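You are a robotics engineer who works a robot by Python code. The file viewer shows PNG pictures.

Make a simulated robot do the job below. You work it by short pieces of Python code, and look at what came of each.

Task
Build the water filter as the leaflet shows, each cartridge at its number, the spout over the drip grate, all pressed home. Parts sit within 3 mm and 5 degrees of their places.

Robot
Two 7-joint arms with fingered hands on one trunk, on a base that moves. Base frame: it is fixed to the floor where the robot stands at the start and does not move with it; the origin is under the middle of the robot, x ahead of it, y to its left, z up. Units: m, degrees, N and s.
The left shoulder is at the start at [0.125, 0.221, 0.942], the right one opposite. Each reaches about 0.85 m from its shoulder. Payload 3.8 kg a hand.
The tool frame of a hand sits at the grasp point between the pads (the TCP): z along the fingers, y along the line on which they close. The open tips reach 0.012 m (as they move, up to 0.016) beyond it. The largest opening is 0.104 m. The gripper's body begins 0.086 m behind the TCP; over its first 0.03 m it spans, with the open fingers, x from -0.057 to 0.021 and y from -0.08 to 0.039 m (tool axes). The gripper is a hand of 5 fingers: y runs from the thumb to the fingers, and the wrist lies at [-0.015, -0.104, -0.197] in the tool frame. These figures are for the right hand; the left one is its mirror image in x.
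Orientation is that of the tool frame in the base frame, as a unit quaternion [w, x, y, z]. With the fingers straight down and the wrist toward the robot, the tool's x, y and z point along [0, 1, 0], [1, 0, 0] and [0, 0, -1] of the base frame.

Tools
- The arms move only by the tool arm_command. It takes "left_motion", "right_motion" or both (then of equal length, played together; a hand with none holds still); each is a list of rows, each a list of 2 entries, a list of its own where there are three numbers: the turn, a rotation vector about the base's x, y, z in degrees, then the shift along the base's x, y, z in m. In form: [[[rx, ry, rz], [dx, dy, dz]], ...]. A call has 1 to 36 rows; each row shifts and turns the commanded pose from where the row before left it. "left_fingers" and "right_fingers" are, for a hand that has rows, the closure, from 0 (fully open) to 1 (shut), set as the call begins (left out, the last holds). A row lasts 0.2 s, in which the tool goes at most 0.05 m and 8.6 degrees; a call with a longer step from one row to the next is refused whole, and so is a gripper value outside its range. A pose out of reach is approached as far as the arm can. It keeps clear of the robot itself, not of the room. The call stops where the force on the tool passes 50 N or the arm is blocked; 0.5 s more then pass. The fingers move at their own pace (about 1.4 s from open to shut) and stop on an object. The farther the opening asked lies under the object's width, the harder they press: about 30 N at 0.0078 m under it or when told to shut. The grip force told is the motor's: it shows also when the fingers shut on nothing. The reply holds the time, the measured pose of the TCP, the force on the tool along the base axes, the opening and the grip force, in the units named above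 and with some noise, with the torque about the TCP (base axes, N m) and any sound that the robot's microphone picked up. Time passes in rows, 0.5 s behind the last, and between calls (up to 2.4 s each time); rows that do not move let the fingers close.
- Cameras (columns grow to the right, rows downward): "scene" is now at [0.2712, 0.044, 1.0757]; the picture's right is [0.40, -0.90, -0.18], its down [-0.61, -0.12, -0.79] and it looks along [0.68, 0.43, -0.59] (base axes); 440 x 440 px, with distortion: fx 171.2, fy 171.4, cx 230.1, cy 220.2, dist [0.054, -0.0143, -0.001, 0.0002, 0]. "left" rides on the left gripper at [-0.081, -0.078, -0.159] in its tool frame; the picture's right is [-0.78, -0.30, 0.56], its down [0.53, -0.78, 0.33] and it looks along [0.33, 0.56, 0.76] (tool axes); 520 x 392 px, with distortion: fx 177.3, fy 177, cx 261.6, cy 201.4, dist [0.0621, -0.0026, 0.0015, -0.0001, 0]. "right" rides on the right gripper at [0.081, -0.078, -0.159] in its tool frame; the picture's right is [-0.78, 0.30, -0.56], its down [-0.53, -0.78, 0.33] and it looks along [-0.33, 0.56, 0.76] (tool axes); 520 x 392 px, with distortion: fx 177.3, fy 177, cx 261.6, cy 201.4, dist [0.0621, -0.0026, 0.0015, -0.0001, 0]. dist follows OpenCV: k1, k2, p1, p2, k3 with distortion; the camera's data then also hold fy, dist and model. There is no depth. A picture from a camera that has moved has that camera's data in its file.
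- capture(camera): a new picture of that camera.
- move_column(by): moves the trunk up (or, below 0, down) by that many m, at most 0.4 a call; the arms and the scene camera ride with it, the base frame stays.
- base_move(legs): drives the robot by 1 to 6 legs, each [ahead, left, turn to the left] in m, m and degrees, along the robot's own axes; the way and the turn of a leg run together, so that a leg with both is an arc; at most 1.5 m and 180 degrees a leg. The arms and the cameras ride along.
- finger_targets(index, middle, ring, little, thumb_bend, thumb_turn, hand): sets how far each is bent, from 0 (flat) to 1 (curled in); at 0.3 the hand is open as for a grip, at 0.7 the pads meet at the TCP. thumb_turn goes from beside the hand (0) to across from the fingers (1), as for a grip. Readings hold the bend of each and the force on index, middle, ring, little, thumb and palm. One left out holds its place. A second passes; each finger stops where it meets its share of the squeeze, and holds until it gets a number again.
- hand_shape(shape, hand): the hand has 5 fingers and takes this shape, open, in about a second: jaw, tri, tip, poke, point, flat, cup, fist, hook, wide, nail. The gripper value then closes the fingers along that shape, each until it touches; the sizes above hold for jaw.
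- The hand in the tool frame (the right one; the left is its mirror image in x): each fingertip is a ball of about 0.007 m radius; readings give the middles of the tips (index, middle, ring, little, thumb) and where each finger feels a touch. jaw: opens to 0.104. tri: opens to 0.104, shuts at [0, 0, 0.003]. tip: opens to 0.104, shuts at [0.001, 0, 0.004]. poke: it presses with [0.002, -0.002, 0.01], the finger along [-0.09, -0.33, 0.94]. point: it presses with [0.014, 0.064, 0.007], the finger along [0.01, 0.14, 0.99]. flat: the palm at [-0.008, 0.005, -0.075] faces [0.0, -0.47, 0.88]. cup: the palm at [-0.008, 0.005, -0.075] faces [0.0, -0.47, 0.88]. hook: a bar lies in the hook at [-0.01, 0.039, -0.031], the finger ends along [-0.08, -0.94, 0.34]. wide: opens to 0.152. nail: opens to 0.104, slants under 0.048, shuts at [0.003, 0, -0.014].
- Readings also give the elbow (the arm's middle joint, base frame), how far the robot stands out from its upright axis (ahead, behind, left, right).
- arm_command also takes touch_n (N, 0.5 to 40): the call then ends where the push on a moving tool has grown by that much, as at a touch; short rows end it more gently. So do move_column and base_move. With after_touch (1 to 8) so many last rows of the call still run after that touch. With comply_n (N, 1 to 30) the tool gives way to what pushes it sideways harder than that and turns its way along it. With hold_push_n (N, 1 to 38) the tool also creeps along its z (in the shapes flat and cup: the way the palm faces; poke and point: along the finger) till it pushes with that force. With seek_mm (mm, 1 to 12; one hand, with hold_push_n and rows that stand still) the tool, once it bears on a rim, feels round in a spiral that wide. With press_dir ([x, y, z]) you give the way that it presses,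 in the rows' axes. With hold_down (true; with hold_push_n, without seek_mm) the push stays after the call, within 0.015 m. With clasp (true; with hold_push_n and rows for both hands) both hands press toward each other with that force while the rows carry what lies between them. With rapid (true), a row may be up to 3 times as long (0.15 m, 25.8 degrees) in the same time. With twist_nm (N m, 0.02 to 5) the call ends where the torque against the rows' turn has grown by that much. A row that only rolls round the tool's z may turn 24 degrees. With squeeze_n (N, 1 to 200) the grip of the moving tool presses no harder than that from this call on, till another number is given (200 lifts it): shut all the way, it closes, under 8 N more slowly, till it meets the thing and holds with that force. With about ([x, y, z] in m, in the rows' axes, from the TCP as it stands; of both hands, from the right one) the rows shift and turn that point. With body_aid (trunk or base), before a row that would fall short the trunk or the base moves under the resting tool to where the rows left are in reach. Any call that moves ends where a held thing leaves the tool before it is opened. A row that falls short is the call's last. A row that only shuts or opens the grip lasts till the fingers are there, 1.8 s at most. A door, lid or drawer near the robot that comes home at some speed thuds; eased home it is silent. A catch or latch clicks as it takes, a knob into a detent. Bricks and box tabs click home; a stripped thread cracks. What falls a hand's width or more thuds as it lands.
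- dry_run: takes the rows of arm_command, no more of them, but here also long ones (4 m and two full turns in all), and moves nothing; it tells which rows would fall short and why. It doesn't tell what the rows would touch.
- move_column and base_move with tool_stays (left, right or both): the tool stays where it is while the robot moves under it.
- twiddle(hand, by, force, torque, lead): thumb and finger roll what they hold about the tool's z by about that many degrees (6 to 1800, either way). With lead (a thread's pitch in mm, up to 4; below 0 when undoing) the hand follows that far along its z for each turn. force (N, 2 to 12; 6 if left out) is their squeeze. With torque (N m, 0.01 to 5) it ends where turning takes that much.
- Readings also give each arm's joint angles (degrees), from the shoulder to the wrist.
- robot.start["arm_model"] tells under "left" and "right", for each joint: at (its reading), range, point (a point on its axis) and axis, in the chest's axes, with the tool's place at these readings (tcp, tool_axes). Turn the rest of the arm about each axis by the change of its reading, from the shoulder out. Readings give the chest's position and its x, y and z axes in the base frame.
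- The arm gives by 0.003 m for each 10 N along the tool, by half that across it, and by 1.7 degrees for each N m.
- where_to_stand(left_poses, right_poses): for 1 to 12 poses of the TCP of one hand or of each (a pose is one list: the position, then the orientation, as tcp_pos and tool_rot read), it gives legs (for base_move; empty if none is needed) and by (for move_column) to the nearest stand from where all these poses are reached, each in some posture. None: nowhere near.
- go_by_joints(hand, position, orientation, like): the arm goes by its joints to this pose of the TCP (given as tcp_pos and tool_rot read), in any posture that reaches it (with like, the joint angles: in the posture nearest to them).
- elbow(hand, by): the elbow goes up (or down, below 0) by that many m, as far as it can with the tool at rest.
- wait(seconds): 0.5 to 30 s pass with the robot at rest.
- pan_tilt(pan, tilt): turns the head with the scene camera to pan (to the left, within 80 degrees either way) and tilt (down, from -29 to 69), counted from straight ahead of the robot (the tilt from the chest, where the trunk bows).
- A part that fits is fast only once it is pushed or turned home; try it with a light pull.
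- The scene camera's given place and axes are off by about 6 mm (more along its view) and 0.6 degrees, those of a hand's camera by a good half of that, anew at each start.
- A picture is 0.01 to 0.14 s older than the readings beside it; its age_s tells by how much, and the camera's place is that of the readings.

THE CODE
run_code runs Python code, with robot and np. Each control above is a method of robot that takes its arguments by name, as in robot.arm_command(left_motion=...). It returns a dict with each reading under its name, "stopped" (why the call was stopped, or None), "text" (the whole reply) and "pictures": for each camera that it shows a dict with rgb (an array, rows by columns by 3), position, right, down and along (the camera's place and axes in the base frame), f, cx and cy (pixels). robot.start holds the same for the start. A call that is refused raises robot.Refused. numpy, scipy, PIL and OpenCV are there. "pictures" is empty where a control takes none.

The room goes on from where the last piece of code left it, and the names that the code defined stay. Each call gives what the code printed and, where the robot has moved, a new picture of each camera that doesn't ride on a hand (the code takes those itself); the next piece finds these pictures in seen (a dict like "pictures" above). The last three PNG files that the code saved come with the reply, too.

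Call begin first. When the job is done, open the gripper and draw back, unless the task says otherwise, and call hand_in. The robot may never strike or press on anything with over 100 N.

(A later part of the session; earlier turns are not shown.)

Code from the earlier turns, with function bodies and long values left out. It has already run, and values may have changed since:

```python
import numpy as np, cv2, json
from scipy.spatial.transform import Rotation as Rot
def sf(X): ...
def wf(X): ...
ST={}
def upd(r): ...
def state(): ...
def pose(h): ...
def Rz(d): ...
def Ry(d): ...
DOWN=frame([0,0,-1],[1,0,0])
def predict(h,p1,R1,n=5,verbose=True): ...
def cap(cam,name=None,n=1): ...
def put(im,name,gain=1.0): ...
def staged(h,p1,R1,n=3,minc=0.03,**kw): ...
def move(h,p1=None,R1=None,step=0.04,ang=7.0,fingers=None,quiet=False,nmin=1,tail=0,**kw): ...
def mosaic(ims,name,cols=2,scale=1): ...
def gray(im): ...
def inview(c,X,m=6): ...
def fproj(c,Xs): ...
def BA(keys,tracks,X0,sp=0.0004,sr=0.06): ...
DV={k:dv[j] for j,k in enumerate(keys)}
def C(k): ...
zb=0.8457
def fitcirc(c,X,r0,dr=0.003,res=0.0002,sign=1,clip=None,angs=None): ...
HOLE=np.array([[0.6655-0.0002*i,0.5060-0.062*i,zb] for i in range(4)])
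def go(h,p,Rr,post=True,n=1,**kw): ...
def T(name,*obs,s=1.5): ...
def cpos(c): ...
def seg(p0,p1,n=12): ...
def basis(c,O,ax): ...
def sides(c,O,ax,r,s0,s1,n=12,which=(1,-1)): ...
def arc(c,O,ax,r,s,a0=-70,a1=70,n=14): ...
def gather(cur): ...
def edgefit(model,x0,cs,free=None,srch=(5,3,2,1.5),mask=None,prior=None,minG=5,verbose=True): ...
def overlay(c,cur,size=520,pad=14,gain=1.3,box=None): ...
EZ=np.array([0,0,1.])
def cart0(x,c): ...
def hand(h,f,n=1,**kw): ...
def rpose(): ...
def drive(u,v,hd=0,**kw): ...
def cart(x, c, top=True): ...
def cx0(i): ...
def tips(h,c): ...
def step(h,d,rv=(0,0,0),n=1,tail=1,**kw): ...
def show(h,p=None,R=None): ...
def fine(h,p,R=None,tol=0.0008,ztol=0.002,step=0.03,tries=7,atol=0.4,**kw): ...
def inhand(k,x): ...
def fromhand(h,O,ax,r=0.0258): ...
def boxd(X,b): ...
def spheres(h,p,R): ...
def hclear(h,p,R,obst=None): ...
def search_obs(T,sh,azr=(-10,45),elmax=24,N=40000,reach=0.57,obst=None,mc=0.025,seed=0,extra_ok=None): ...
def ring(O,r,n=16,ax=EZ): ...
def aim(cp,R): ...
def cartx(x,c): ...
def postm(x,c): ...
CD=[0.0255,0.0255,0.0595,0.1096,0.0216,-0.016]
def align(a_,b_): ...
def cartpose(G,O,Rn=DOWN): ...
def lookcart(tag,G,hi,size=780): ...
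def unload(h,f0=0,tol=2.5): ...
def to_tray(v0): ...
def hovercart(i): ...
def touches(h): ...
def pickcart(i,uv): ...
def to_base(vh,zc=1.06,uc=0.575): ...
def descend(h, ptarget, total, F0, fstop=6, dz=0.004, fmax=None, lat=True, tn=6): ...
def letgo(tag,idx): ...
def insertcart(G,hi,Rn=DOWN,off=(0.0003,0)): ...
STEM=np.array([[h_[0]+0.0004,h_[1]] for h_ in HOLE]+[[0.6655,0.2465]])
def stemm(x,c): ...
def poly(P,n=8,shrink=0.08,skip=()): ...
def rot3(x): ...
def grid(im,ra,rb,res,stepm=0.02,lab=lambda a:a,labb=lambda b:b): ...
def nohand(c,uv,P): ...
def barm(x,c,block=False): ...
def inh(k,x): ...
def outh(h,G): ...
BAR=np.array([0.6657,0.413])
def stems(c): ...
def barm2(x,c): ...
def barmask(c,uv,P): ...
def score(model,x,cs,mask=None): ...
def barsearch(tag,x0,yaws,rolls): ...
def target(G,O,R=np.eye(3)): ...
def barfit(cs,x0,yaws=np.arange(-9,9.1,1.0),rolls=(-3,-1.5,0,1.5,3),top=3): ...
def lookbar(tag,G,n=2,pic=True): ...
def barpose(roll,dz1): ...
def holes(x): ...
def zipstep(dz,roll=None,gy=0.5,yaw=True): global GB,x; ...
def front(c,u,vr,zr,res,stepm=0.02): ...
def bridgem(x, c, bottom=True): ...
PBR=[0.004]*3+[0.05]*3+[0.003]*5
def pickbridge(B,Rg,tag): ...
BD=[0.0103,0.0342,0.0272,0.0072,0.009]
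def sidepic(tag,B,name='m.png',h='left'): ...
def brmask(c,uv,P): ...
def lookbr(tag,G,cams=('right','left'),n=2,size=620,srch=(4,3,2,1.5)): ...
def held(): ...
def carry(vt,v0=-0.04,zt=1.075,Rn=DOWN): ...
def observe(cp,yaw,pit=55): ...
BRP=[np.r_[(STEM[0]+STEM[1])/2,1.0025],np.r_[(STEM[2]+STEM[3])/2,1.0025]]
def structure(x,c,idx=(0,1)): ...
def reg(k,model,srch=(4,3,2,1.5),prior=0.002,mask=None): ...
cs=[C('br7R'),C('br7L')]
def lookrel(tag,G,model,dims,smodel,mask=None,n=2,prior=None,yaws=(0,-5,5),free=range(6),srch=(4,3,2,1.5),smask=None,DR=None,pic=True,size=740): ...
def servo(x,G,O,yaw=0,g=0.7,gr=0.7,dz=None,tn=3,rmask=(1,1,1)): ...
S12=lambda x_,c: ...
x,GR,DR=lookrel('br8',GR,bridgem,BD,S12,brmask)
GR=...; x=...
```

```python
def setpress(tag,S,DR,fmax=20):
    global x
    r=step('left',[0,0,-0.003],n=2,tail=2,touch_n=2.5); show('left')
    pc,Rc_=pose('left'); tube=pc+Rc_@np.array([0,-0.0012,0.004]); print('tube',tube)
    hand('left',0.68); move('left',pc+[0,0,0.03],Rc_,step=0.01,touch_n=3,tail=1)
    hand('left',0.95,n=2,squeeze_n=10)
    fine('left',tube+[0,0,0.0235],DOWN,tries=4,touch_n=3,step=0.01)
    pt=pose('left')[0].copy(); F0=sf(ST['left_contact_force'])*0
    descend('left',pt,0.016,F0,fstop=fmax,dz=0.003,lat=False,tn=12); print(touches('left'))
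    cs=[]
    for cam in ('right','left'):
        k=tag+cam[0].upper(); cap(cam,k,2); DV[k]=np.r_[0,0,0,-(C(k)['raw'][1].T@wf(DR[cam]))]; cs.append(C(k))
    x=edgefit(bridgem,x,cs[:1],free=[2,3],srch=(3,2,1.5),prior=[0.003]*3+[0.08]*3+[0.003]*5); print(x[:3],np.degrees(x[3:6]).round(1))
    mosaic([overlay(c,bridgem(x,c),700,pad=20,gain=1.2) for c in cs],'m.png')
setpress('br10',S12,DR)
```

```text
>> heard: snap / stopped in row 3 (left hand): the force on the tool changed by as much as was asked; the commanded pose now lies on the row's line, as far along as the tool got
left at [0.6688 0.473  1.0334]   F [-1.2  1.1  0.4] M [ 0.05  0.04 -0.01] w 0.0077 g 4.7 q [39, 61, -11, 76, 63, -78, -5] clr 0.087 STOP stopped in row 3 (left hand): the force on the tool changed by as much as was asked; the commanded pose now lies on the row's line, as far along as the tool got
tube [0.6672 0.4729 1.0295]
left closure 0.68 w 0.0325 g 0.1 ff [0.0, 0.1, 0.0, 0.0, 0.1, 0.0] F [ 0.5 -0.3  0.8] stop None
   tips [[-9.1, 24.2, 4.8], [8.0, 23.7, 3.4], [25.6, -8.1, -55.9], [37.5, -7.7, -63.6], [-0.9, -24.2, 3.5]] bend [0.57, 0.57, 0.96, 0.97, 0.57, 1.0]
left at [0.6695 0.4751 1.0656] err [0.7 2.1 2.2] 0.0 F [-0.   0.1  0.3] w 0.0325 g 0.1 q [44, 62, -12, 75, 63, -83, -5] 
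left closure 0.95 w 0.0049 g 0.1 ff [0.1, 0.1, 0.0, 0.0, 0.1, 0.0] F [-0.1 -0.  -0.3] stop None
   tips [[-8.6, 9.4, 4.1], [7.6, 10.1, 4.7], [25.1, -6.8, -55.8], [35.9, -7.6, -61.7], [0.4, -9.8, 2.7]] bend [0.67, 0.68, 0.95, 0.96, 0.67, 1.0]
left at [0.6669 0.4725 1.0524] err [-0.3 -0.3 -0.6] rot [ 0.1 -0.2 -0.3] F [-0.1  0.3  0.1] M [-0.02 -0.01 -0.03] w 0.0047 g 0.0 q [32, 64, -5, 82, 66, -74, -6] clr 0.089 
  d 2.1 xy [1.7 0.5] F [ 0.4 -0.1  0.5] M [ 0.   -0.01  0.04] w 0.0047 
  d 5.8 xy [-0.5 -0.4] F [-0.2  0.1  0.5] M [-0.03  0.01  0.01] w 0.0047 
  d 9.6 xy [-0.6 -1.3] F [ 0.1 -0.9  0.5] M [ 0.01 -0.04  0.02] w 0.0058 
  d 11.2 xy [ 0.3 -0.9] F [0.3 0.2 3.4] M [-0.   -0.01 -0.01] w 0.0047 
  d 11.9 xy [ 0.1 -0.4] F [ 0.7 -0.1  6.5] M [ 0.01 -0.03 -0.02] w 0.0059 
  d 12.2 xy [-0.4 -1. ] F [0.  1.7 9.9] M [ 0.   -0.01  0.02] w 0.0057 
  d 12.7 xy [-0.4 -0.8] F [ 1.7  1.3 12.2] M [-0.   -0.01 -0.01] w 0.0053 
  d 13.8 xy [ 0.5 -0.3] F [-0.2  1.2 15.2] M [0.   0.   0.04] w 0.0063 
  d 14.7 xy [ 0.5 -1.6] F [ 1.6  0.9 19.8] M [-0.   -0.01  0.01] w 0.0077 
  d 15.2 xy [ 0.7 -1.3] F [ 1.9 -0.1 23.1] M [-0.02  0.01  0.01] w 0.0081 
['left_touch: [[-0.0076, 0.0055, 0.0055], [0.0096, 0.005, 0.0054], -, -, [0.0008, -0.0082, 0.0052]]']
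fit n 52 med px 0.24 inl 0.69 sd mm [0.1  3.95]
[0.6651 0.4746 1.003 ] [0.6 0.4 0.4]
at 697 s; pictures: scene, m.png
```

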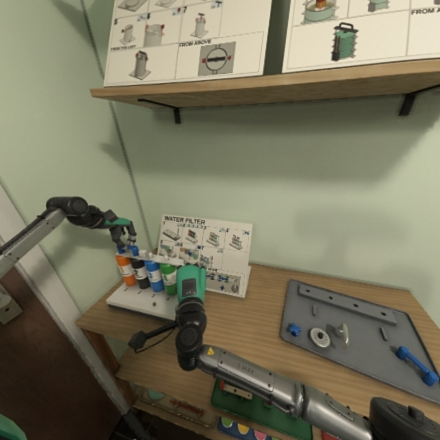

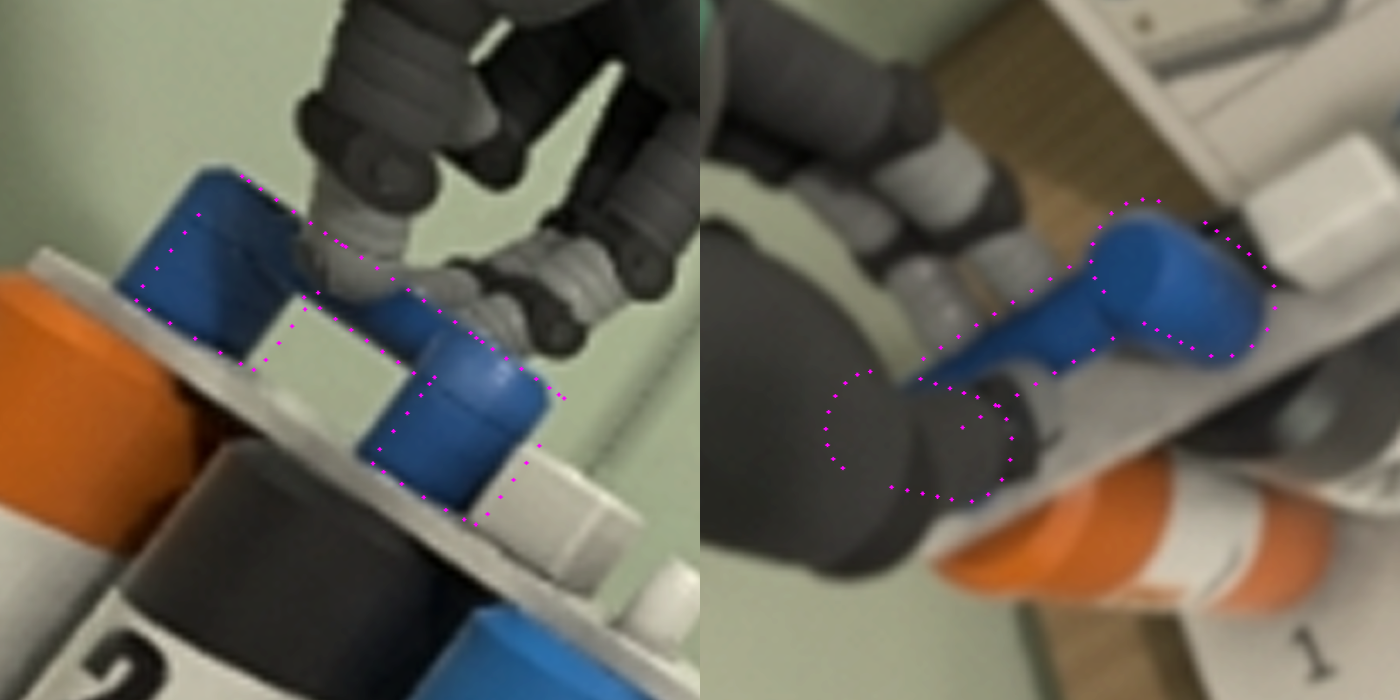

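```python
unload('left'); p,Rr=pose('left'); move('left',p+[0,0,0.045],DOWN,step=0.012,tail=1); hand('left',0.70)
cap('right','br11R',3); cap('left','br11L',3)
S34=lambda x_,c: structure(x_,c,(2,3))
print('stems 3,4 offset R',(edgefit(S34,[0,0,0],[C('br11R')],srch=(4,3,2,1.5),prior=[0.002]*3,verbose=False)*1000).round(1))
for hi in range(4):
    xx=edgefit(cartx,list(HOLE[hi])+[0,0]+CD,[C('br11R')],free=[0,3],srch=(3,2,1.5),prior=[0.005]*3+[0.04]*2+[0.002]*6,verbose=False); print(hi+1,((xx[:3]-HOLE[hi])*1000).round(1),np.degrees(xx[3:5]).round(1))
put(front(C('br11R'),0.6657,(0.21,0.55),(0.83,1.06),0.0003),'k.png',1.3)
to_tray(-0.56)
RT=Rz(-55.8)@DOWN; B2=np.array([0.6335,-0.4438,0.8050,0,0,np.radians(-55.8)]+BD)
predict('left',[B2[0],B2[1],0.836],RT)
staged('left',[0.64,-0.38,0.96],Rz(-35)@DOWN,2)
fine('left',[B2[0],B2[1],0.88],RT,tries=2,step=0.02,touch_n=3); cap('left','br12L',3)
xx=edgefit(bridgem,B2,[C('br12L')],free=[0,1,5],srch=(3,2,1.5),prior=PBR); print(xx[:3],np.degrees(xx[5]))
put(overlay(C('br12L'),bridgem(xx,C('br12L'))+tips('left',C('br12L')),600,gain=1.1),'m.png')
```

```text
left at [0.6669 0.4728 1.0396]   F [-0.   0.4  2.2] M [0.02 0.02 0.02] w 0.0075 g 4.4 q [30, 64, -4, 82, 66, -73, -6] clr 0.088 
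left at [0.6673 0.4719 1.0565] err [  0.4  -0.8 -28.1] 0.2 F [-0.5 -0.3  0.3] w 0.0048 g 0.1 q [33, 64, -5, 82, 66, -75, -6] | STOP: stopped in row 3 (left hand): the held thing left the tool; the commanded pose is now the measured one
  >> stopped in row 3 (left hand): the held thing left the tool; the commanded pose is now the measured one
left closure 0.7 w 0.0296 g 0.1 ff [0.1, 0.0, 0.1, 0.0, 0.0, 0.1] F [0.1 0.7 0. ] stop None
   tips [[-9.0, 23.0, 4.3], [10.0, 22.1, 4.1], [24.9, -7.9, -55.3], [36.6, -8.5, -61.6], [-0.4, -23.0, 2.9]] bend [0.58, 0.58, 0.95, 0.96, 0.58, 1.0]
stems 3,4 offset R [-0.7 -0.9 -0.8]
1 [0.5 0.  0. ] [0.3 0. ]
2 [0.2 0.  0. ] [-0.1  0. ]
3 [-0.3  0.   0. ] [0.8 0. ]
4 [0.7 0.  0. ] [0.5 0. ]
left at [0.6224 0.1994 1.0836] err [ 2.4  3.9 -1.4] 0.2 F [ 0.   0.1 -0.1] w 0.0297 g 0.1 q [40, 53, -21, 122, 48, -94, 37] 
{'wall': 0.165, 'handle': 0.115, 'back': 0.292, 'wshelf': 0.146, 'table': 0.299}
robot (array([ 0.1544, -0.5596]), 0.6999999999999993) stop None out [0.541, 0.37, 0.527, 0.538]
robot (array([ 0.1734, -0.5578]), -0.10000000000000142) stop None out [0.541, 0.35, 0.528, 0.537]
t 716.2 stopped: None base [0.3912, -0.4337, 24.7] trunk [-0.315, 0.141] out [0.542, 0.351, 0.528, 0.537]
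  left S [ 0.6559 -0.3075  1.084 ] F [ 0.5 -0.2 -0.8] w 0.0297 g 0.1 elb [ 0.335 -0.109  1.11 ] q [40.3, 52.9, -21.1, 121.5, 48.4, -94.0, 36.9]
  right S [ 0.6178 -0.6649  0.9695] F [ 0.9 -0.1 -0.1] w 0.0963 g 0.0 elb [ 0.29  -1.031  1.124] q [40.7, 64.6, -86.0, 127.9, -63.0, -54.4, 114.7]
pred left [ 27.  40. -41. 101.  58. -58. -21.] err 0.0 {'wall': 0.67, 'handle': 0.612, 'back': 0.263, 'wshelf': 0.16, 'table': 0.101}
left at [ 0.6377 -0.3799  0.9603] err [-2.3  0.1  0.3] 0.5 F [ 0.3 -0.9 -0.7] w 0.0297 g 0.1 q [28, 51, -28, 118, 55, -71, 6] 
{'wall': 0.677, 'handle': 0.617, 'back': 0.274, 'wshelf': 0.217, 'table': 0.227}
left at [ 0.6342 -0.445   0.8808] err [ 0.7 -1.2  0.8] rot [-0.1  0.1 -0.2] F [ 0.   0.  -0.3] M [0.02 0.   0.01] w 0.0297 g 0.1 q [29, 42, -38, 106, 60, -63, -18] clr 0.145 
fit n 59 med px 0.18 inl 0.83 sd mm [0.14 0.12 4.9 ]
[ 0.6306 -0.4409  0.805 ] -56.05743347664508
at 724 s; pictures: scene, k.png, m.png
```

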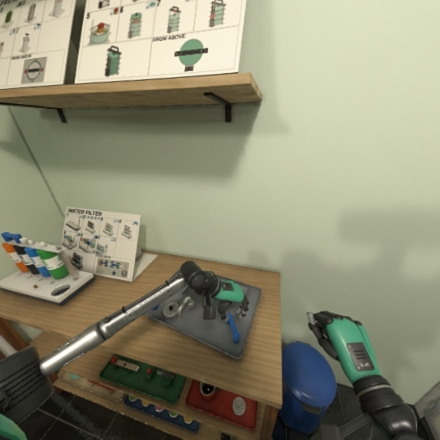

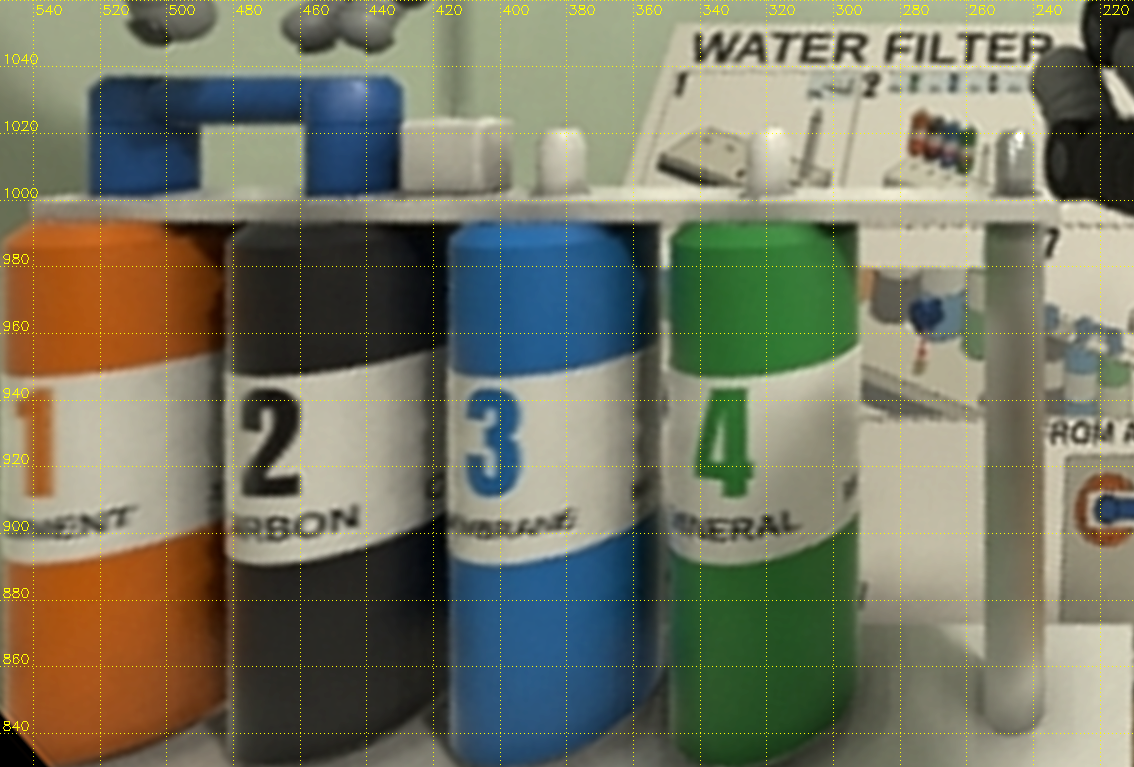

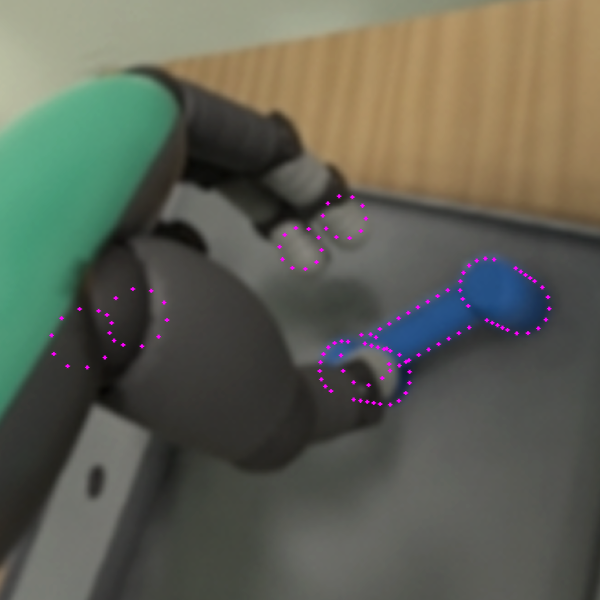

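```python
B2[:2]=[0.6312,-0.4418]; RT=Rz(-56)@DOWN; B2[5]=np.radians(-56)
r=fine('left',[B2[0],B2[1],0.85],RT,tries=3,step=0.012,touch_n=3)
r=fine('left',[B2[0],B2[1],0.8355],RT,step=0.008,touch_n=3,ztol=0.0007,tol=0.001,tries=10)
cap('left','br13L',2); xx=edgefit(bridgem,B2,[C('br13L')],free=[0,1,5],srch=(3,2,1.5),prior=PBR,mask=brmask); p,Rr=pose('left'); off=Rr.T@(xx[:3]-p); print('in hand',off,np.degrees(xx[5]))
if not r['stopped'] and abs(off[0])<0.0025 and abs(off[1]+0.001)<0.003:
    hand('left',0.8,squeeze_n=5); hand('left',1.0,n=4,squeeze_n=5); print(touches('left'))
    if held():
        GR=(np.array([off[0],-0.0012,0.031]),Rr.T@rot3(B2[3:6]))
        step('left',[0,0,0.007],n=2,tail=1,touch_n=4); upd(robot.wait(seconds=2)); print(held(),touches('left'))
cap('left','br14L',2); put(overlay(C('br14L'),bridgem(outh('left',GR)+BD,C('br14L')),600,gain=1.1,pad=25),'m.png')
```

```text
left at [ 0.632  -0.4391  0.8501] err [0.8 2.7 0.1] rot [ 0.  -0.3  0.1] F [-1.   0.6  0. ] M [-0.03  0.03 -0.01] w 0.0297 g 0.2 q [27, 41, -39, 104, 58, -60, -20] clr 0.117 
left at [ 0.6312 -0.4428  0.8349] err [-0.  -1.  -0.6] rot [-0.   0.1 -0.2] F [-0.5  0.3  0.1] M [0.01 0.02 0.03] w 0.0297 g 0.1 q [26, 40, -40, 101, 58, -58, -22] clr 0.101 
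fit n 29 med px 0.15 inl 0.93 sd mm [ 0.37  0.58 23.03]
in hand [0.0014 0.0003 0.0299] -58.187229342632406
left closure 0.8 w 0.0208 g 0.0 ff [0.0, 0.0, 0.0, 0.1, 0.0, 0.1] F [-0.8  0.2  0.3] stop None
   tips [[-7.5, 14.7, 3.3], [8.7, 15.1, 2.9], [24.8, -7.7, -56.8], [36.3, -7.6, -63.4], [0.2, -14.6, 1.9]] bend [0.65, 0.64, 0.96, 0.97, 0.62, 1.0]
left closure 1.0 w 0.008 g 5.4 ff [2.9, 2.8, 0.0, 0.1, 5.8, 0.1] F [0.3 0.7 0.6] stop None
   tips [[-8.8, 12.8, 4.1], [8.0, 13.4, 4.3], [24.4, -6.4, -61.5], [35.6, -7.7, -67.7], [-0.4, -12.8, 3.2]] bend [0.65, 0.65, 1.0, 1.0, 0.67, 1.0]
['left_touch: [[-0.009, 0.0073, 0.005], [0.0076, 0.0067, 0.0051], -, -, [0.0005, -0.0085, 0.0046]]']
True ['left_touch: [[-0.0093, 0.0065, 0.0036], [0.0079, 0.0063, 0.0025], -, -, [-0.0002, -0.0078, 0.0038]]']
at 737 s; pictures: scene, m.png
```

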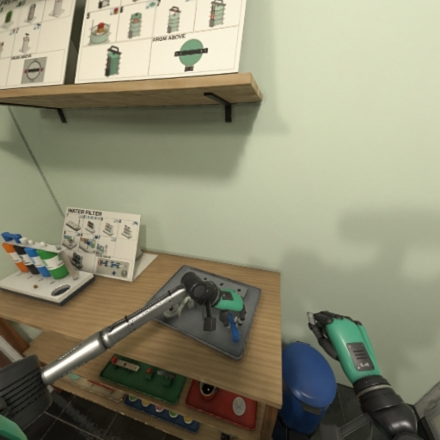

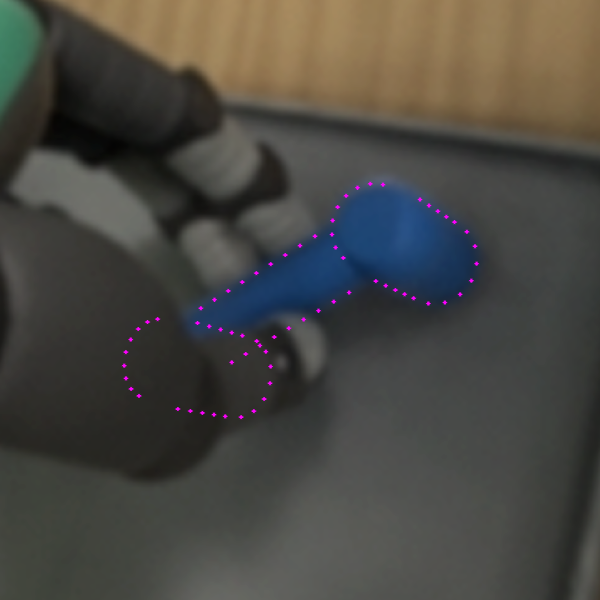

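```python
if carry(0.351,v0=-0.03):
    fine('left',[BRP[1][0]+0.001,BRP[1][1],1.068],DOWN,tries=2,step=0.012,touch_n=3)
    observe([0.46,0.13,1.04],25); state()
    x,GR,DR=lookrel('br15',GR,bridgem,BD,S34,brmask)
    for it,(zz,g) in enumerate(((1.030,1),(1.0265,0.6))):
        servo(x,GR,np.r_[BRP[1][:2],zz],g=g,gr=0.9 if it==0 else 0.6); x,GR,_=lookrel('br15',GR,bridgem,BD,S34,brmask,DR=DR)
```

```text
left at [ 0.6087 -0.307   0.9335] err [-1.3  0.8 -1.5] 0.3 F [-0.3 -0.3 -0.9] w 0.0091 g 4.6 q [9, 58, -19, 128, 33, -74, 44] 
{'wall': 0.654, 'handle': 0.595, 'back': 0.308, 'wshelf': 0.271, 'table': 0.199}
robot (array([ 0.1434, -0.5569]), 0.0) stop None out [0.487, 0.376, 0.543, 0.537]
robot (array([ 0.1477, -0.2172]), -0.3000000000000007) stop None out [0.488, 0.377, 0.545, 0.536]
robot (array([ 0.1446, -0.0291]), 0.0) stop None out [0.512, 0.376, 0.535, 0.536]
left at [0.6122 0.3494 1.0868] err [-2.8 -1.6  1.8] 0.1 F [-0.8  0.2 -0.6] w 0.0091 g 5.4 q [18, 65, 5, 115, 61, -84, 21] 
{'wall': 0.106, 'handle': 0.071, 'back': 0.303, 'wshelf': 0.154, 'table': 0.351}
['left_touch: [[-0.0093, 0.0074, 0.0042], [0.0085, 0.0073, 0.0024], -, -, [0.0009, -0.0079, 0.0042]]']
left at [0.6672 0.3506 1.0692] err [ 0.8 -0.4  1.2] rot [0.1 0.1 0.1] F [ 0.5 -0.   0.1] M [ 0.02 -0.02  0.01] w 0.0073 g 5.1 q [34, 58, -10, 103, 55, -83, 17] clr 0.082 
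obs clearance 0.081
right at [0.6508 0.1308 1.0092] err [-2.   0.3 -3.5] 0.4 F [ 0.  -0.7 -0.3] w 0.0963 g 0.0 q [50, 15, -82, 100, -43, -56, 89] 
  t 763.6 sc 2888 [0.6685 0.3527 1.0386] [ 0.3 -1.8 -0.9] reg [[-1.1, -0.3, -1.0], [-2.4, -1.7, -2.2]] w 0.0081 F [-0.4 -0.1  0. ]
  t 764.4 sc 2986 [0.6666 0.3528 1.0292] [ 0.1 -2.   0.4] reg [[-1.1, -0.3, -1.0], [-2.4, -1.7, -2.2]] w 0.008 F [-0.2  0.1  0.4]
  t 765.0 sc 3041 [0.6669 0.3532 1.0267] [ 0.2 -1.9  0.5] reg [[-1.1, -0.3, -1.0], [-2.4, -1.7, -2.2]] w 0.0068 F [-0.3  0.8 -0.2]
at 765 s; pictures: scene, m.png
```

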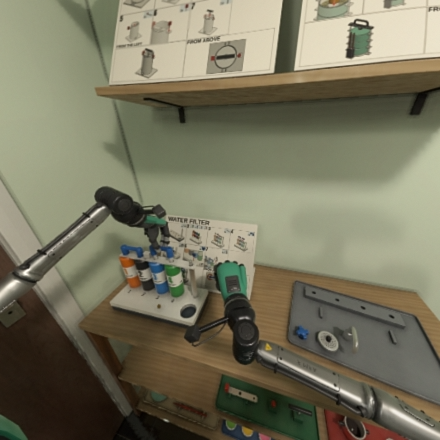

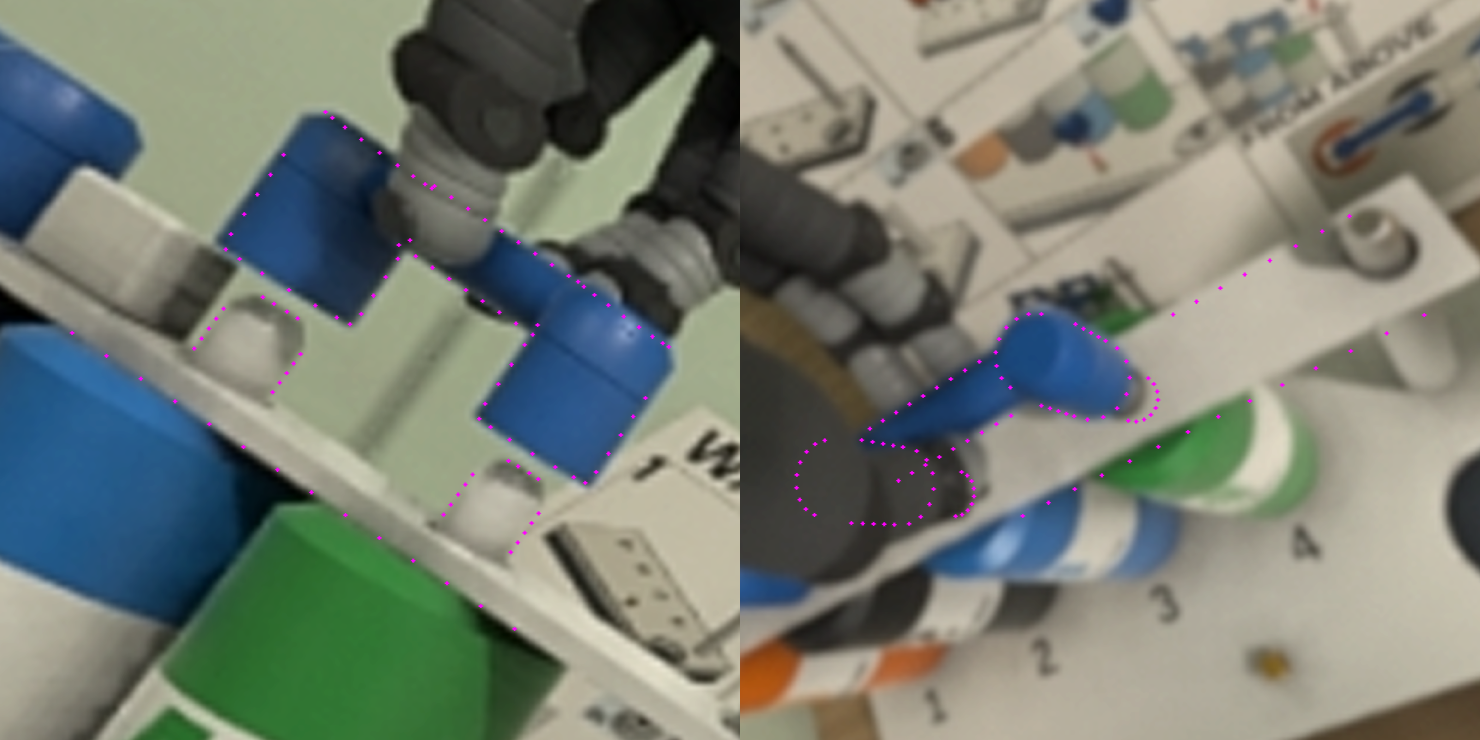

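```python
DR['left']=np.array([0,-0.0003,0.0])
x,GR,_=lookrel('br16',GR,bridgem,BD,S34,brmask,DR=DR)
servo(x,GR,np.r_[BRP[1][:2],1.0255],g=0.6,gr=0.6); x,GR,_=lookrel('br16',GR,bridgem,BD,S34,brmask,DR=DR)
```

```text
t 765.0 sc 3228 [0.6643 0.3507 1.0268] [ 0.4 -2.  -0.2] reg [[-1.1, -0.3, -1.0], [0.0, -0.3, 0.0]] w 0.0068 F [-0.3  0.8 -0.2]
  t 765.8 sc 3007 [0.6629 0.3486 1.025 ] [0.  2.8 0.1] reg [[-1.1, -0.3, -1.0], [0.0, -0.3, 0.0]] w 0.0068 F [ 0.7 -0.2 -0.3]
at 766 s; pictures: scene, m.png
```

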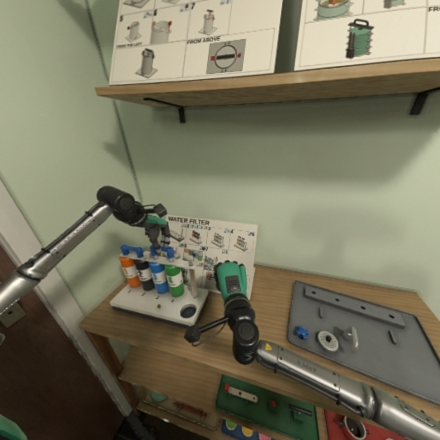

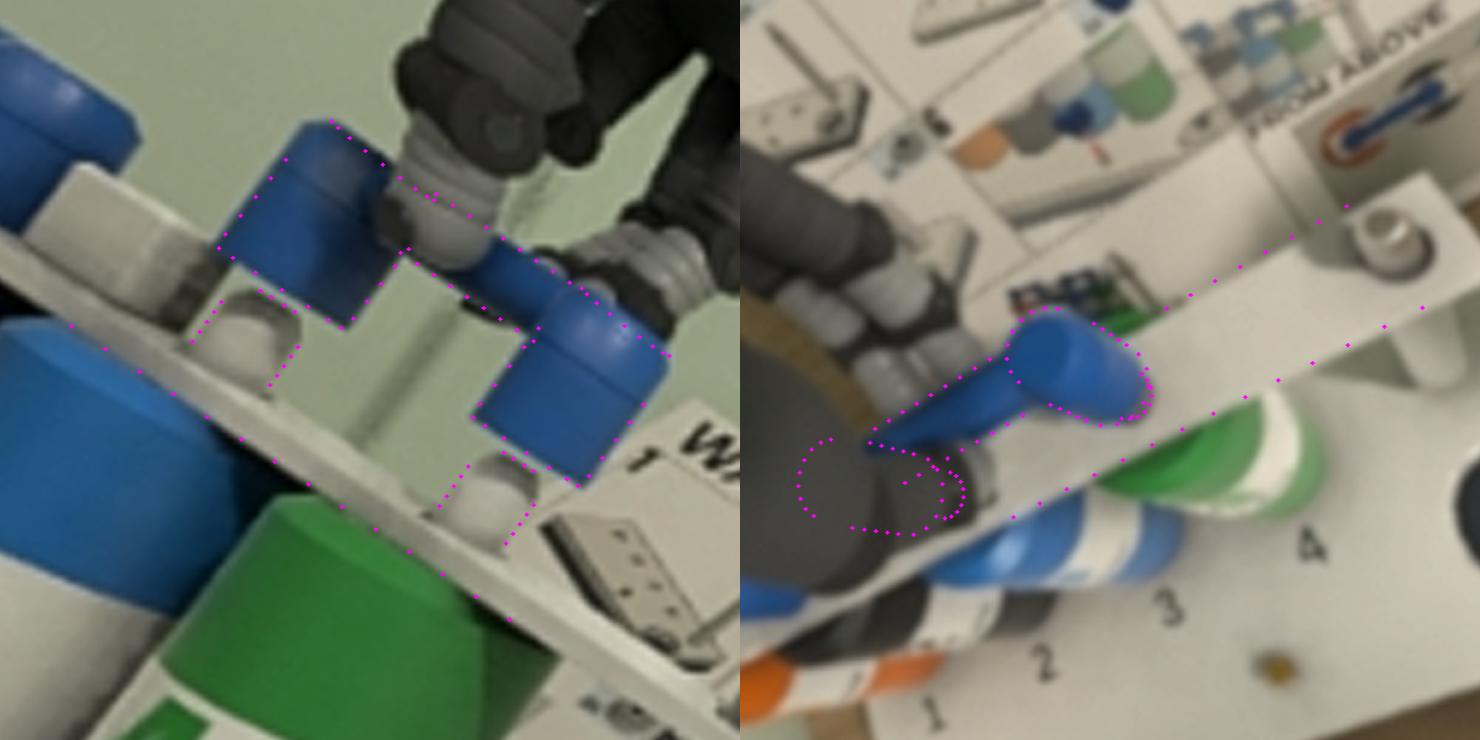

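```python
for it in range(3):
    servo(x,GR,np.r_[BRP[1][:2],1.025],g=0.6,gr=0.4); x,GR,_=lookrel('br16',GR,bridgem,BD,S34,brmask,DR=DR,yaws=(0,))
    if np.linalg.norm(x[:2]-BRP[1][:2])<0.0015: break
for it in range(8):
    r=servo(x,GR,np.r_[BRP[1][:2],0],g=0.5,gr=0.3,dz=0.003,tn=3); x,GR,_=lookrel('br17',GR,bridgem,BD,S34,brmask,DR=DR,yaws=(0,))
    if r['stopped'] or sf(r['left_contact_force'])[2]>2.5 or x[2]<1.0055 or np.abs(np.degrees(x[3:6])).max()>7: break
print(touches('left'))
```

```text
t 766.5 sc 3182 [0.6654 0.3506 1.0254] [-0.4 -1.7 -0.1] reg [[-1.1, -0.3, -1.0], [0.0, -0.3, 0.0]] w 0.0068 F [ 0.  -0.9  0.1]
  t 767.2 sc 3135 [0.6659 0.3517 1.0226] [ 0.2 -0.7 -0.2] reg [[-1.1, -0.3, -1.0], [0.0, -0.3, 0.0]] w 0.0073 F [0.2 0.  0.2]
  t 767.8 sc 2980 [0.6652 0.3521 1.0183] [ 0.2  2.9 -0.4] reg [[-1.1, -0.3, -1.0], [0.0, -0.3, 0.0]] w 0.008 F [-0.2 -0.8  0.2]
  t 768.4 sc 3093 [0.6646 0.3507 1.0153] [ 0.4  0.8 -0.3] reg [[-1.1, -0.3, -1.0], [0.0, -0.3, 0.0]] w 0.008 F [ 0.7  0.5 -0.5]
  t 769.1 sc 2911 [0.6649 0.3506 1.0131] [-0.2 -1.2 -0.5] reg [[-1.1, -0.3, -1.0], [0.0, -0.3, 0.0]] w 0.008 F [ 0.1 -0.   0.3]
  t 769.7 sc 3067 [0.6646 0.3504 1.0106] [-0.3  0.5 -0.6] reg [[-1.1, -0.3, -1.0], [0.0, -0.3, 0.0]] w 0.008 F [ 0.2  0.7 -0.1]
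  t 770.6 sc 3124 [0.666  0.3519 1.0082] [0.7 0.6 0.4] reg [[-1.1, -0.3, -1.0], [0.0, -0.3, 0.0]] w 0.0092 F [-0.6 -0.7 -1.7]
  t 771.2 sc 2934 [0.6653 0.3513 1.0044] [ 1.2 -1.6 -0.3] reg [[-1.1, -0.3, -1.0], [0.0, -0.3, 0.0]] w 0.0092 F [-0.4 -0.8 -0.2]
['left_touch: [[-0.0088, 0.0073, 0.0037], [0.0094, 0.0073, 0.0039], -, -, [0.0002, -0.0079, 0.0039]]']
at 771 s; pictures: scene, m.png
```

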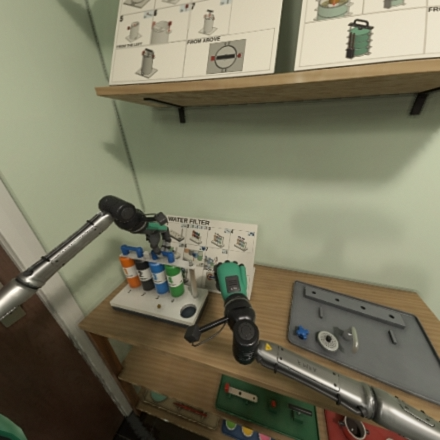

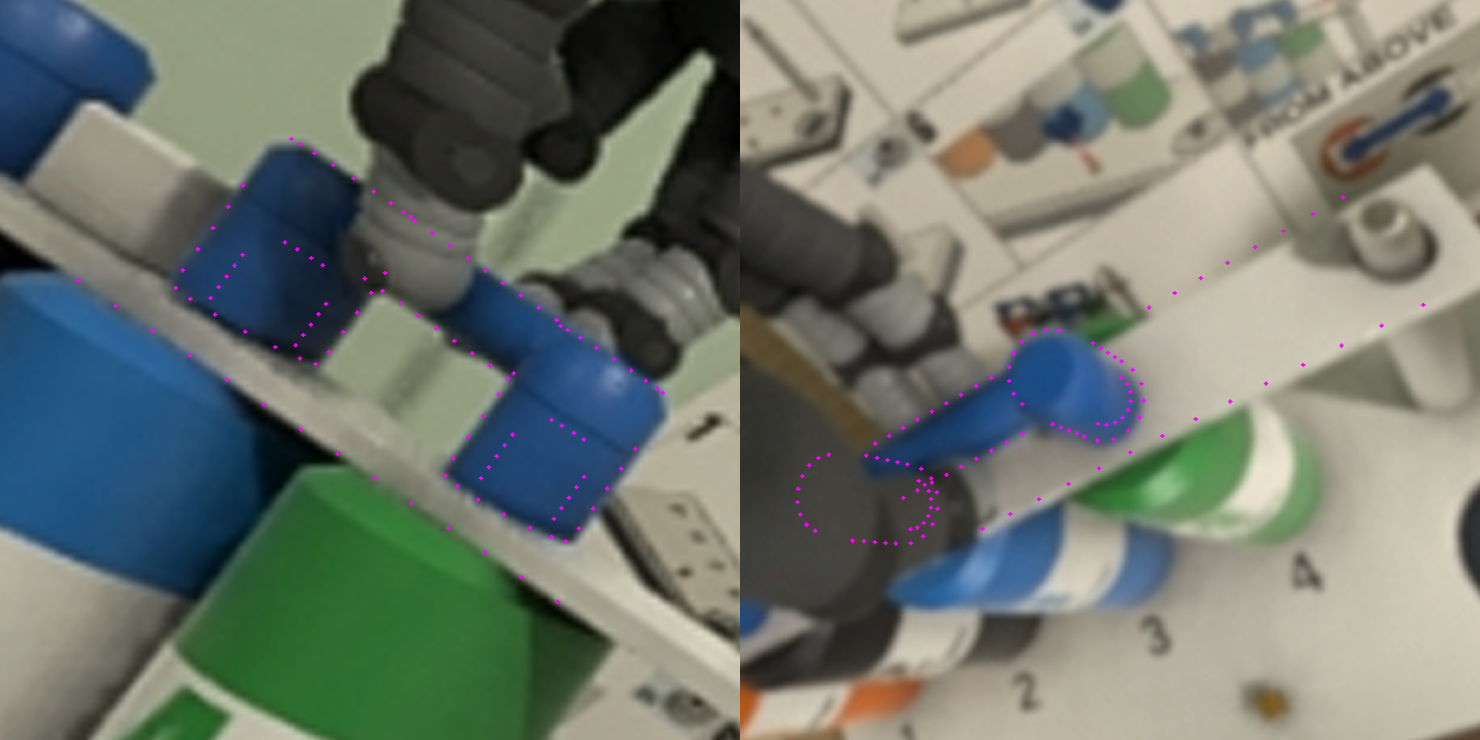

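```python
for i in range(3):
    r=step('left',[0,0,-0.002],n=2,tail=2,touch_n=2.5); show('left')
    if r['stopped'] or 'snap' in r['text'] or sf(r['left_contact_force'])[2]>2: break
pc,Rc_=pose('left'); tube=pc+Rc_@np.array([0,-0.0005,0.004]); print('tube',tube)
hand('left',0.68); move('left',pc+[0,0,0.03],Rc_,step=0.01,touch_n=3,tail=1)
hand('left',0.95,n=2,squeeze_n=10)
fine('left',[tube[0],tube[1],1.051],DOWN,tries=4,touch_n=3,step=0.01)
descend('left',pose('left')[0].copy(),0.016,np.zeros(3),fstop=16,dz=0.003,lat=False,tn=12)
unload('left'); hand('left',0.70); p,Rr=pose('left'); move('left',p+[0,0,0.045],DOWN,step=0.012,tail=1)
observe([0.43,0.20,1.0],25); state(); cap('right','br18R',3)
put(front(C('br18R'),0.6657,(0.21,0.55),(0.95,1.06),0.00023),'m.png',1.3)
```

```text
left at [0.6666 0.3507 1.033 ]   F [-0.4  0.6  1.6] M [-0.03 -0.03  0.01] w 0.0092 g 4.5 q [32, 57, -12, 101, 54, -82, 18] clr 0.082 
  >> heard: snap / stopped in row 4 (left hand): the force on the tool changed by as much as was asked; the commanded pose now lies on the row's line, as far along as the tool got
left at [0.6664 0.3508 1.0328]   F [-0.  -0.1  2. ] M [ 0.01 -0.03 -0.02] w 0.0099 g 5.1 q [32, 57, -12, 101, 54, -82, 17] clr 0.082 STOP stopped in row 4 (left hand): the force on the tool changed by as much as was asked; the commanded pose now lies on the row's line, as far along as the tool got
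tube [0.6657 0.3508 1.0288]
left closure 0.68 w 0.0303 g 0.1 ff [0.0, 0.0, 0.1, 0.1, 0.1, 0.1] F [ 0.9 -0.2  0.4] stop None
   tips [[-8.7, 22.9, 5.0], [7.5, 24.3, 4.2], [25.2, -6.8, -56.4], [36.0, -8.5, -61.9], [-0.2, -25.3, 2.8]] bend [0.57, 0.57, 0.95, 0.96, 0.58, 1.0]
left at [0.6674 0.352  1.0612] err [ 1.   1.2 -1.6] 0.1 F [0.4 0.5 0.1] w 0.0303 g 0.1 q [37, 57, -12, 101, 55, -86, 17] 
left closure 0.95 w 0.0054 g 0.0 ff [0.0, 0.0, 0.1, 0.0, 0.0, 0.0] F [-0.7  0.4  0.9] stop None
   tips [[-8.4, 10.7, 3.9], [8.6, 9.4, 3.3], [25.1, -6.8, -55.2], [36.4, -8.0, -60.7], [0.3, -10.8, 2.8]] bend [0.67, 0.68, 0.95, 0.96, 0.68, 1.0]
left at [0.6662 0.3503 1.05  ] err [ 0.5 -0.5 -1. ] rot [ 0.2 -0.   0.1] F [-0.5  0.3  0.2] M [0.04 0.01 0.  ] w 0.0054 g 0.0 q [31, 59, -10, 104, 54, -80, 17] clr 0.079 
  d 1.4 xy [-0.4  1.7] F [-0.5  0.1  0.1] M [0.02 0.   0.03] w 0.0054 
  d 5.9 xy [-0.7  1.4] F [-0.3 -0.4  0.7] M [ 0.01  0.   -0.03] w 0.0054 
  d 7.7 xy [0.1 1.7] F [0.7 0.2 0.5] M [0.02 0.02 0.05] w 0.0054 
  d 8.1 xy [0.3 0.3] F [1.1 0.2 4.4] M [-0.02  0.01  0.02] w 0.0051 
  d 10.3 xy [0.6 1.4] F [2.1 1.  5.2] M [ 0.02 -0.07  0.  ] w 0.0077 
  d 9.5 xy [0.2 1.1] F [ 0.9  1.2 11.1] M [0.   0.01 0.03] w 0.0083 
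  d 9.8 xy [0.3 1.1] F [ 0.  -0.1 14.8] M [ 0.07 -0.06 -0.04] w 0.0083 
  d 11.7 xy [ 1.1 -0.1] F [ 0.2  1.7 19.2] M [0.05 0.01 0.01] w 0.0085 
left at [0.6642 0.3508 1.041 ]   F [1.7 1.5 1.6] M [-0.01 -0.05 -0.01] w 0.0062 g 4.8 q [29, 59, -9, 104, 54, -79, 17] clr 0.079 
left closure 0.7 w 0.0331 g 0.0 ff [0.0, 0.0, 0.1, 0.1, 0.0, 0.1] F [ 0.2  0.4 -0.5] stop None
   tips [[-8.8, 22.4, 3.5], [9.4, 23.4, 3.9], [25.1, -6.6, -54.7], [36.7, -8.4, -61.9], [0.8, -22.5, 2.5]] bend [0.58, 0.58, 0.95, 0.96, 0.57, 1.0]
left at [0.6661 0.3499 1.0854] err [ 0.6 -1.9  0.4] 0.3 F [0.4 0.9 0. ] w 0.0331 g 0.1 q [37, 58, -10, 103, 56, -85, 16] 
obs clearance 0.029
right at [0.6225 0.2009 0.9731] err [-0.3  0.4  0.4] 0.2 F [0.7 0.2 0. ] w 0.0963 g 0.0 q [46, 1, -86, 86, -50, -59, 93]
at 801 s; pictures: scene, m.png
```

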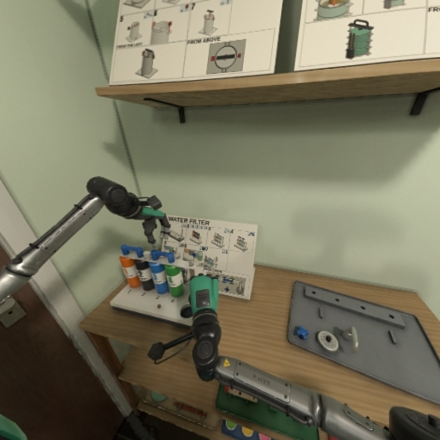

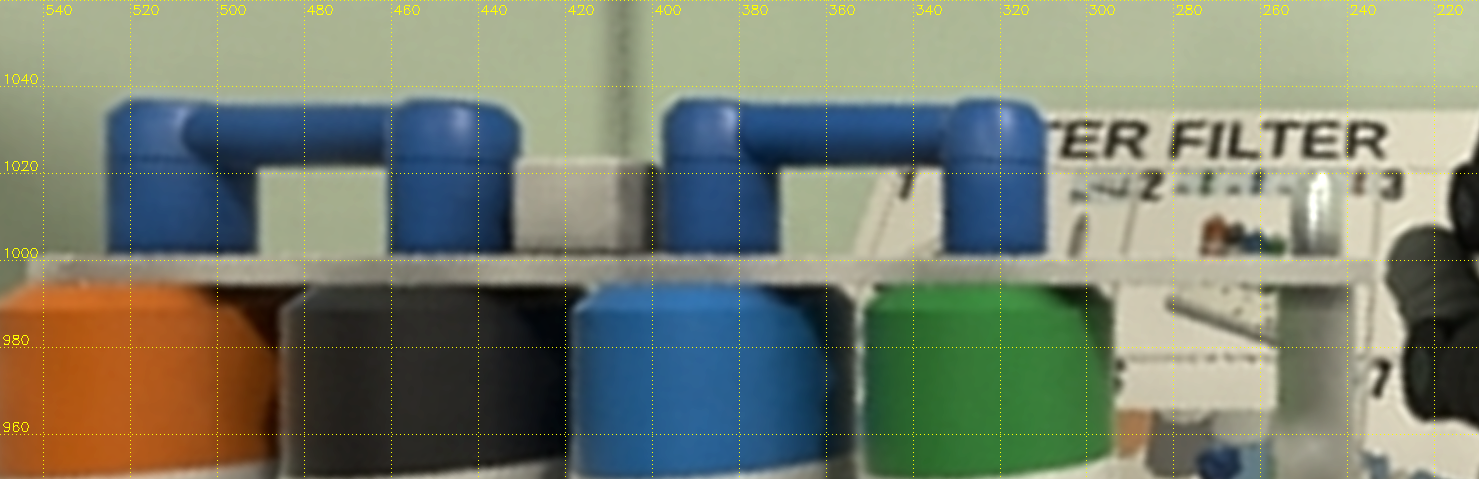

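```python
def pocketm(x,c):
    return ring([x[0],x[1],zb],x[2],32)+arc(c,np.array([x[0],x[1],0]),EZ,x[3],x[4],120,240,12)
xk=edgefit(pocketm,[0.608,0.2468,0.028,0.027,0.828],[C(k) for k in ('bR0','bR4','k4L','k3L','bL4')],srch=(4,3,2,1.5),prior=[0.004]*5); print('pocket',xk)
im0=[overlay(C(k),pocketm(xk,C(k)),480) for k in ('bR0','bR4','k3L')]
to_tray(-0.40)
staged('left',[0.68,-0.10,0.93],DOWN,2,tail=1); cap('left','g1',3)
staged('left',[0.66,-0.07,0.90],Rz(20)@Ry(-25)@DOWN,1,tail=1); cap('left','g2',3)
def gratem(x,c):
    O=np.array(x[:3]); R=rot3(x[3:6]); ax=R[:,2]; r,H,kr,kh=x[6:10]
    return ring(O+ax*H,r,24,ax)+arc(c,O,ax,r,0,-70,70,10)+sides(c,O,ax,kr,H+0.002,H+kh-0.002,4)+arc(c,O,ax,kr,H+kh,100,260,7)+arc(c,O,ax,kr,H,-70,70,5)
g0=[0.6436,-0.2096,0.805,0,0,0,0.026,0.014,0.0065,0.012]
gg=edgefit(gratem,g0,[C(k) for k in ('tR0','tR1','sp3','g1','g2','sp2')],free=[0,1,2,6,7,8,9],srch=(4,3,2,1.5),prior=[0.004]*10); print('grate',gg)
mosaic(im0+[overlay(C(k),gratem(gg,C(k)),480) for k in ('tR1','sp3','g2')],'m.png',3)
```

```text
fit n 198 med px 0.35 inl 0.73 sd mm [0.07 0.08 0.06 0.2  0.34]
pocket [0.607  0.2473 0.0276 0.0291 0.8266]
left at [0.6221 0.2201 1.0858] err [ 2.1 -0.3  0.8] 0.2 F [-0.3  0.   0.8] w 0.0331 g 0.1 q [39, 52, -19, 122, 48, -95, 36] 
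{'wall': 0.149, 'handle': 0.098, 'back': 0.293, 'wshelf': 0.146, 'table': 0.293}
robot (array([ 0.1519, -0.406 ]), -0.10000000000000142) stop None out [0.539, 0.378, 0.526, 0.533]
robot (array([ 0.1746, -0.403 ]), 0.0) stop None out [0.539, 0.372, 0.524, 0.534]
t 811.4 stopped: None base [0.3273, -0.2928, 24.8] trunk [-0.315, 0.141] out [0.539, 0.372, 0.525, 0.534]
  left S [ 0.653  -0.1503  1.0859] F [-0.5  0.3  0.2] w 0.0331 g 0.1 elb [0.333 0.044 1.106] q [39.0, 51.7, -19.0, 122.1, 47.7, -95.4, 36.0]
  right S [ 0.6204 -0.5007  0.969 ] F [-0.6 -0.7  0.2] w 0.0963 g 0.1 elb [ 0.291 -0.87   1.115] q [38.9, 63.3, -83.3, 127.2, -62.0, -53.0, 113.5]
left at [ 0.6782 -0.1003  0.9283] err [-1.8 -0.3 -1.7] 0.3 F [0.1 0.2 0.4] w 0.0331 g 0.1 q [19, 53, -20, 110, 39, -69, 30] 
{'wall': 0.513, 'handle': 0.453, 'back': 0.237, 'wshelf': 0.242, 'table': 0.195}
left at [ 0.6585 -0.0692  0.9013] err [-1.5  0.8  1.3] 0.3 F [ 1.1 -0.3 -0.1] w 0.0331 g 0.0 q [-7, 47, -12, 121, -11, -57, 65] 
{'wall': 0.531, 'handle': 0.473, 'back': 0.297, 'wshelf': 0.36, 'table': 0.149}
fit n 296 med px 0.3 inl 0.76 sd mm [0.06 0.05 0.33 0.06 0.37 0.05 0.34]
grate [ 0.6421 -0.2085  0.8096  0.      0.      0.      0.0267  0.0135  0.0065  0.0128]
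at 815 s; pictures: scene, m.png
```

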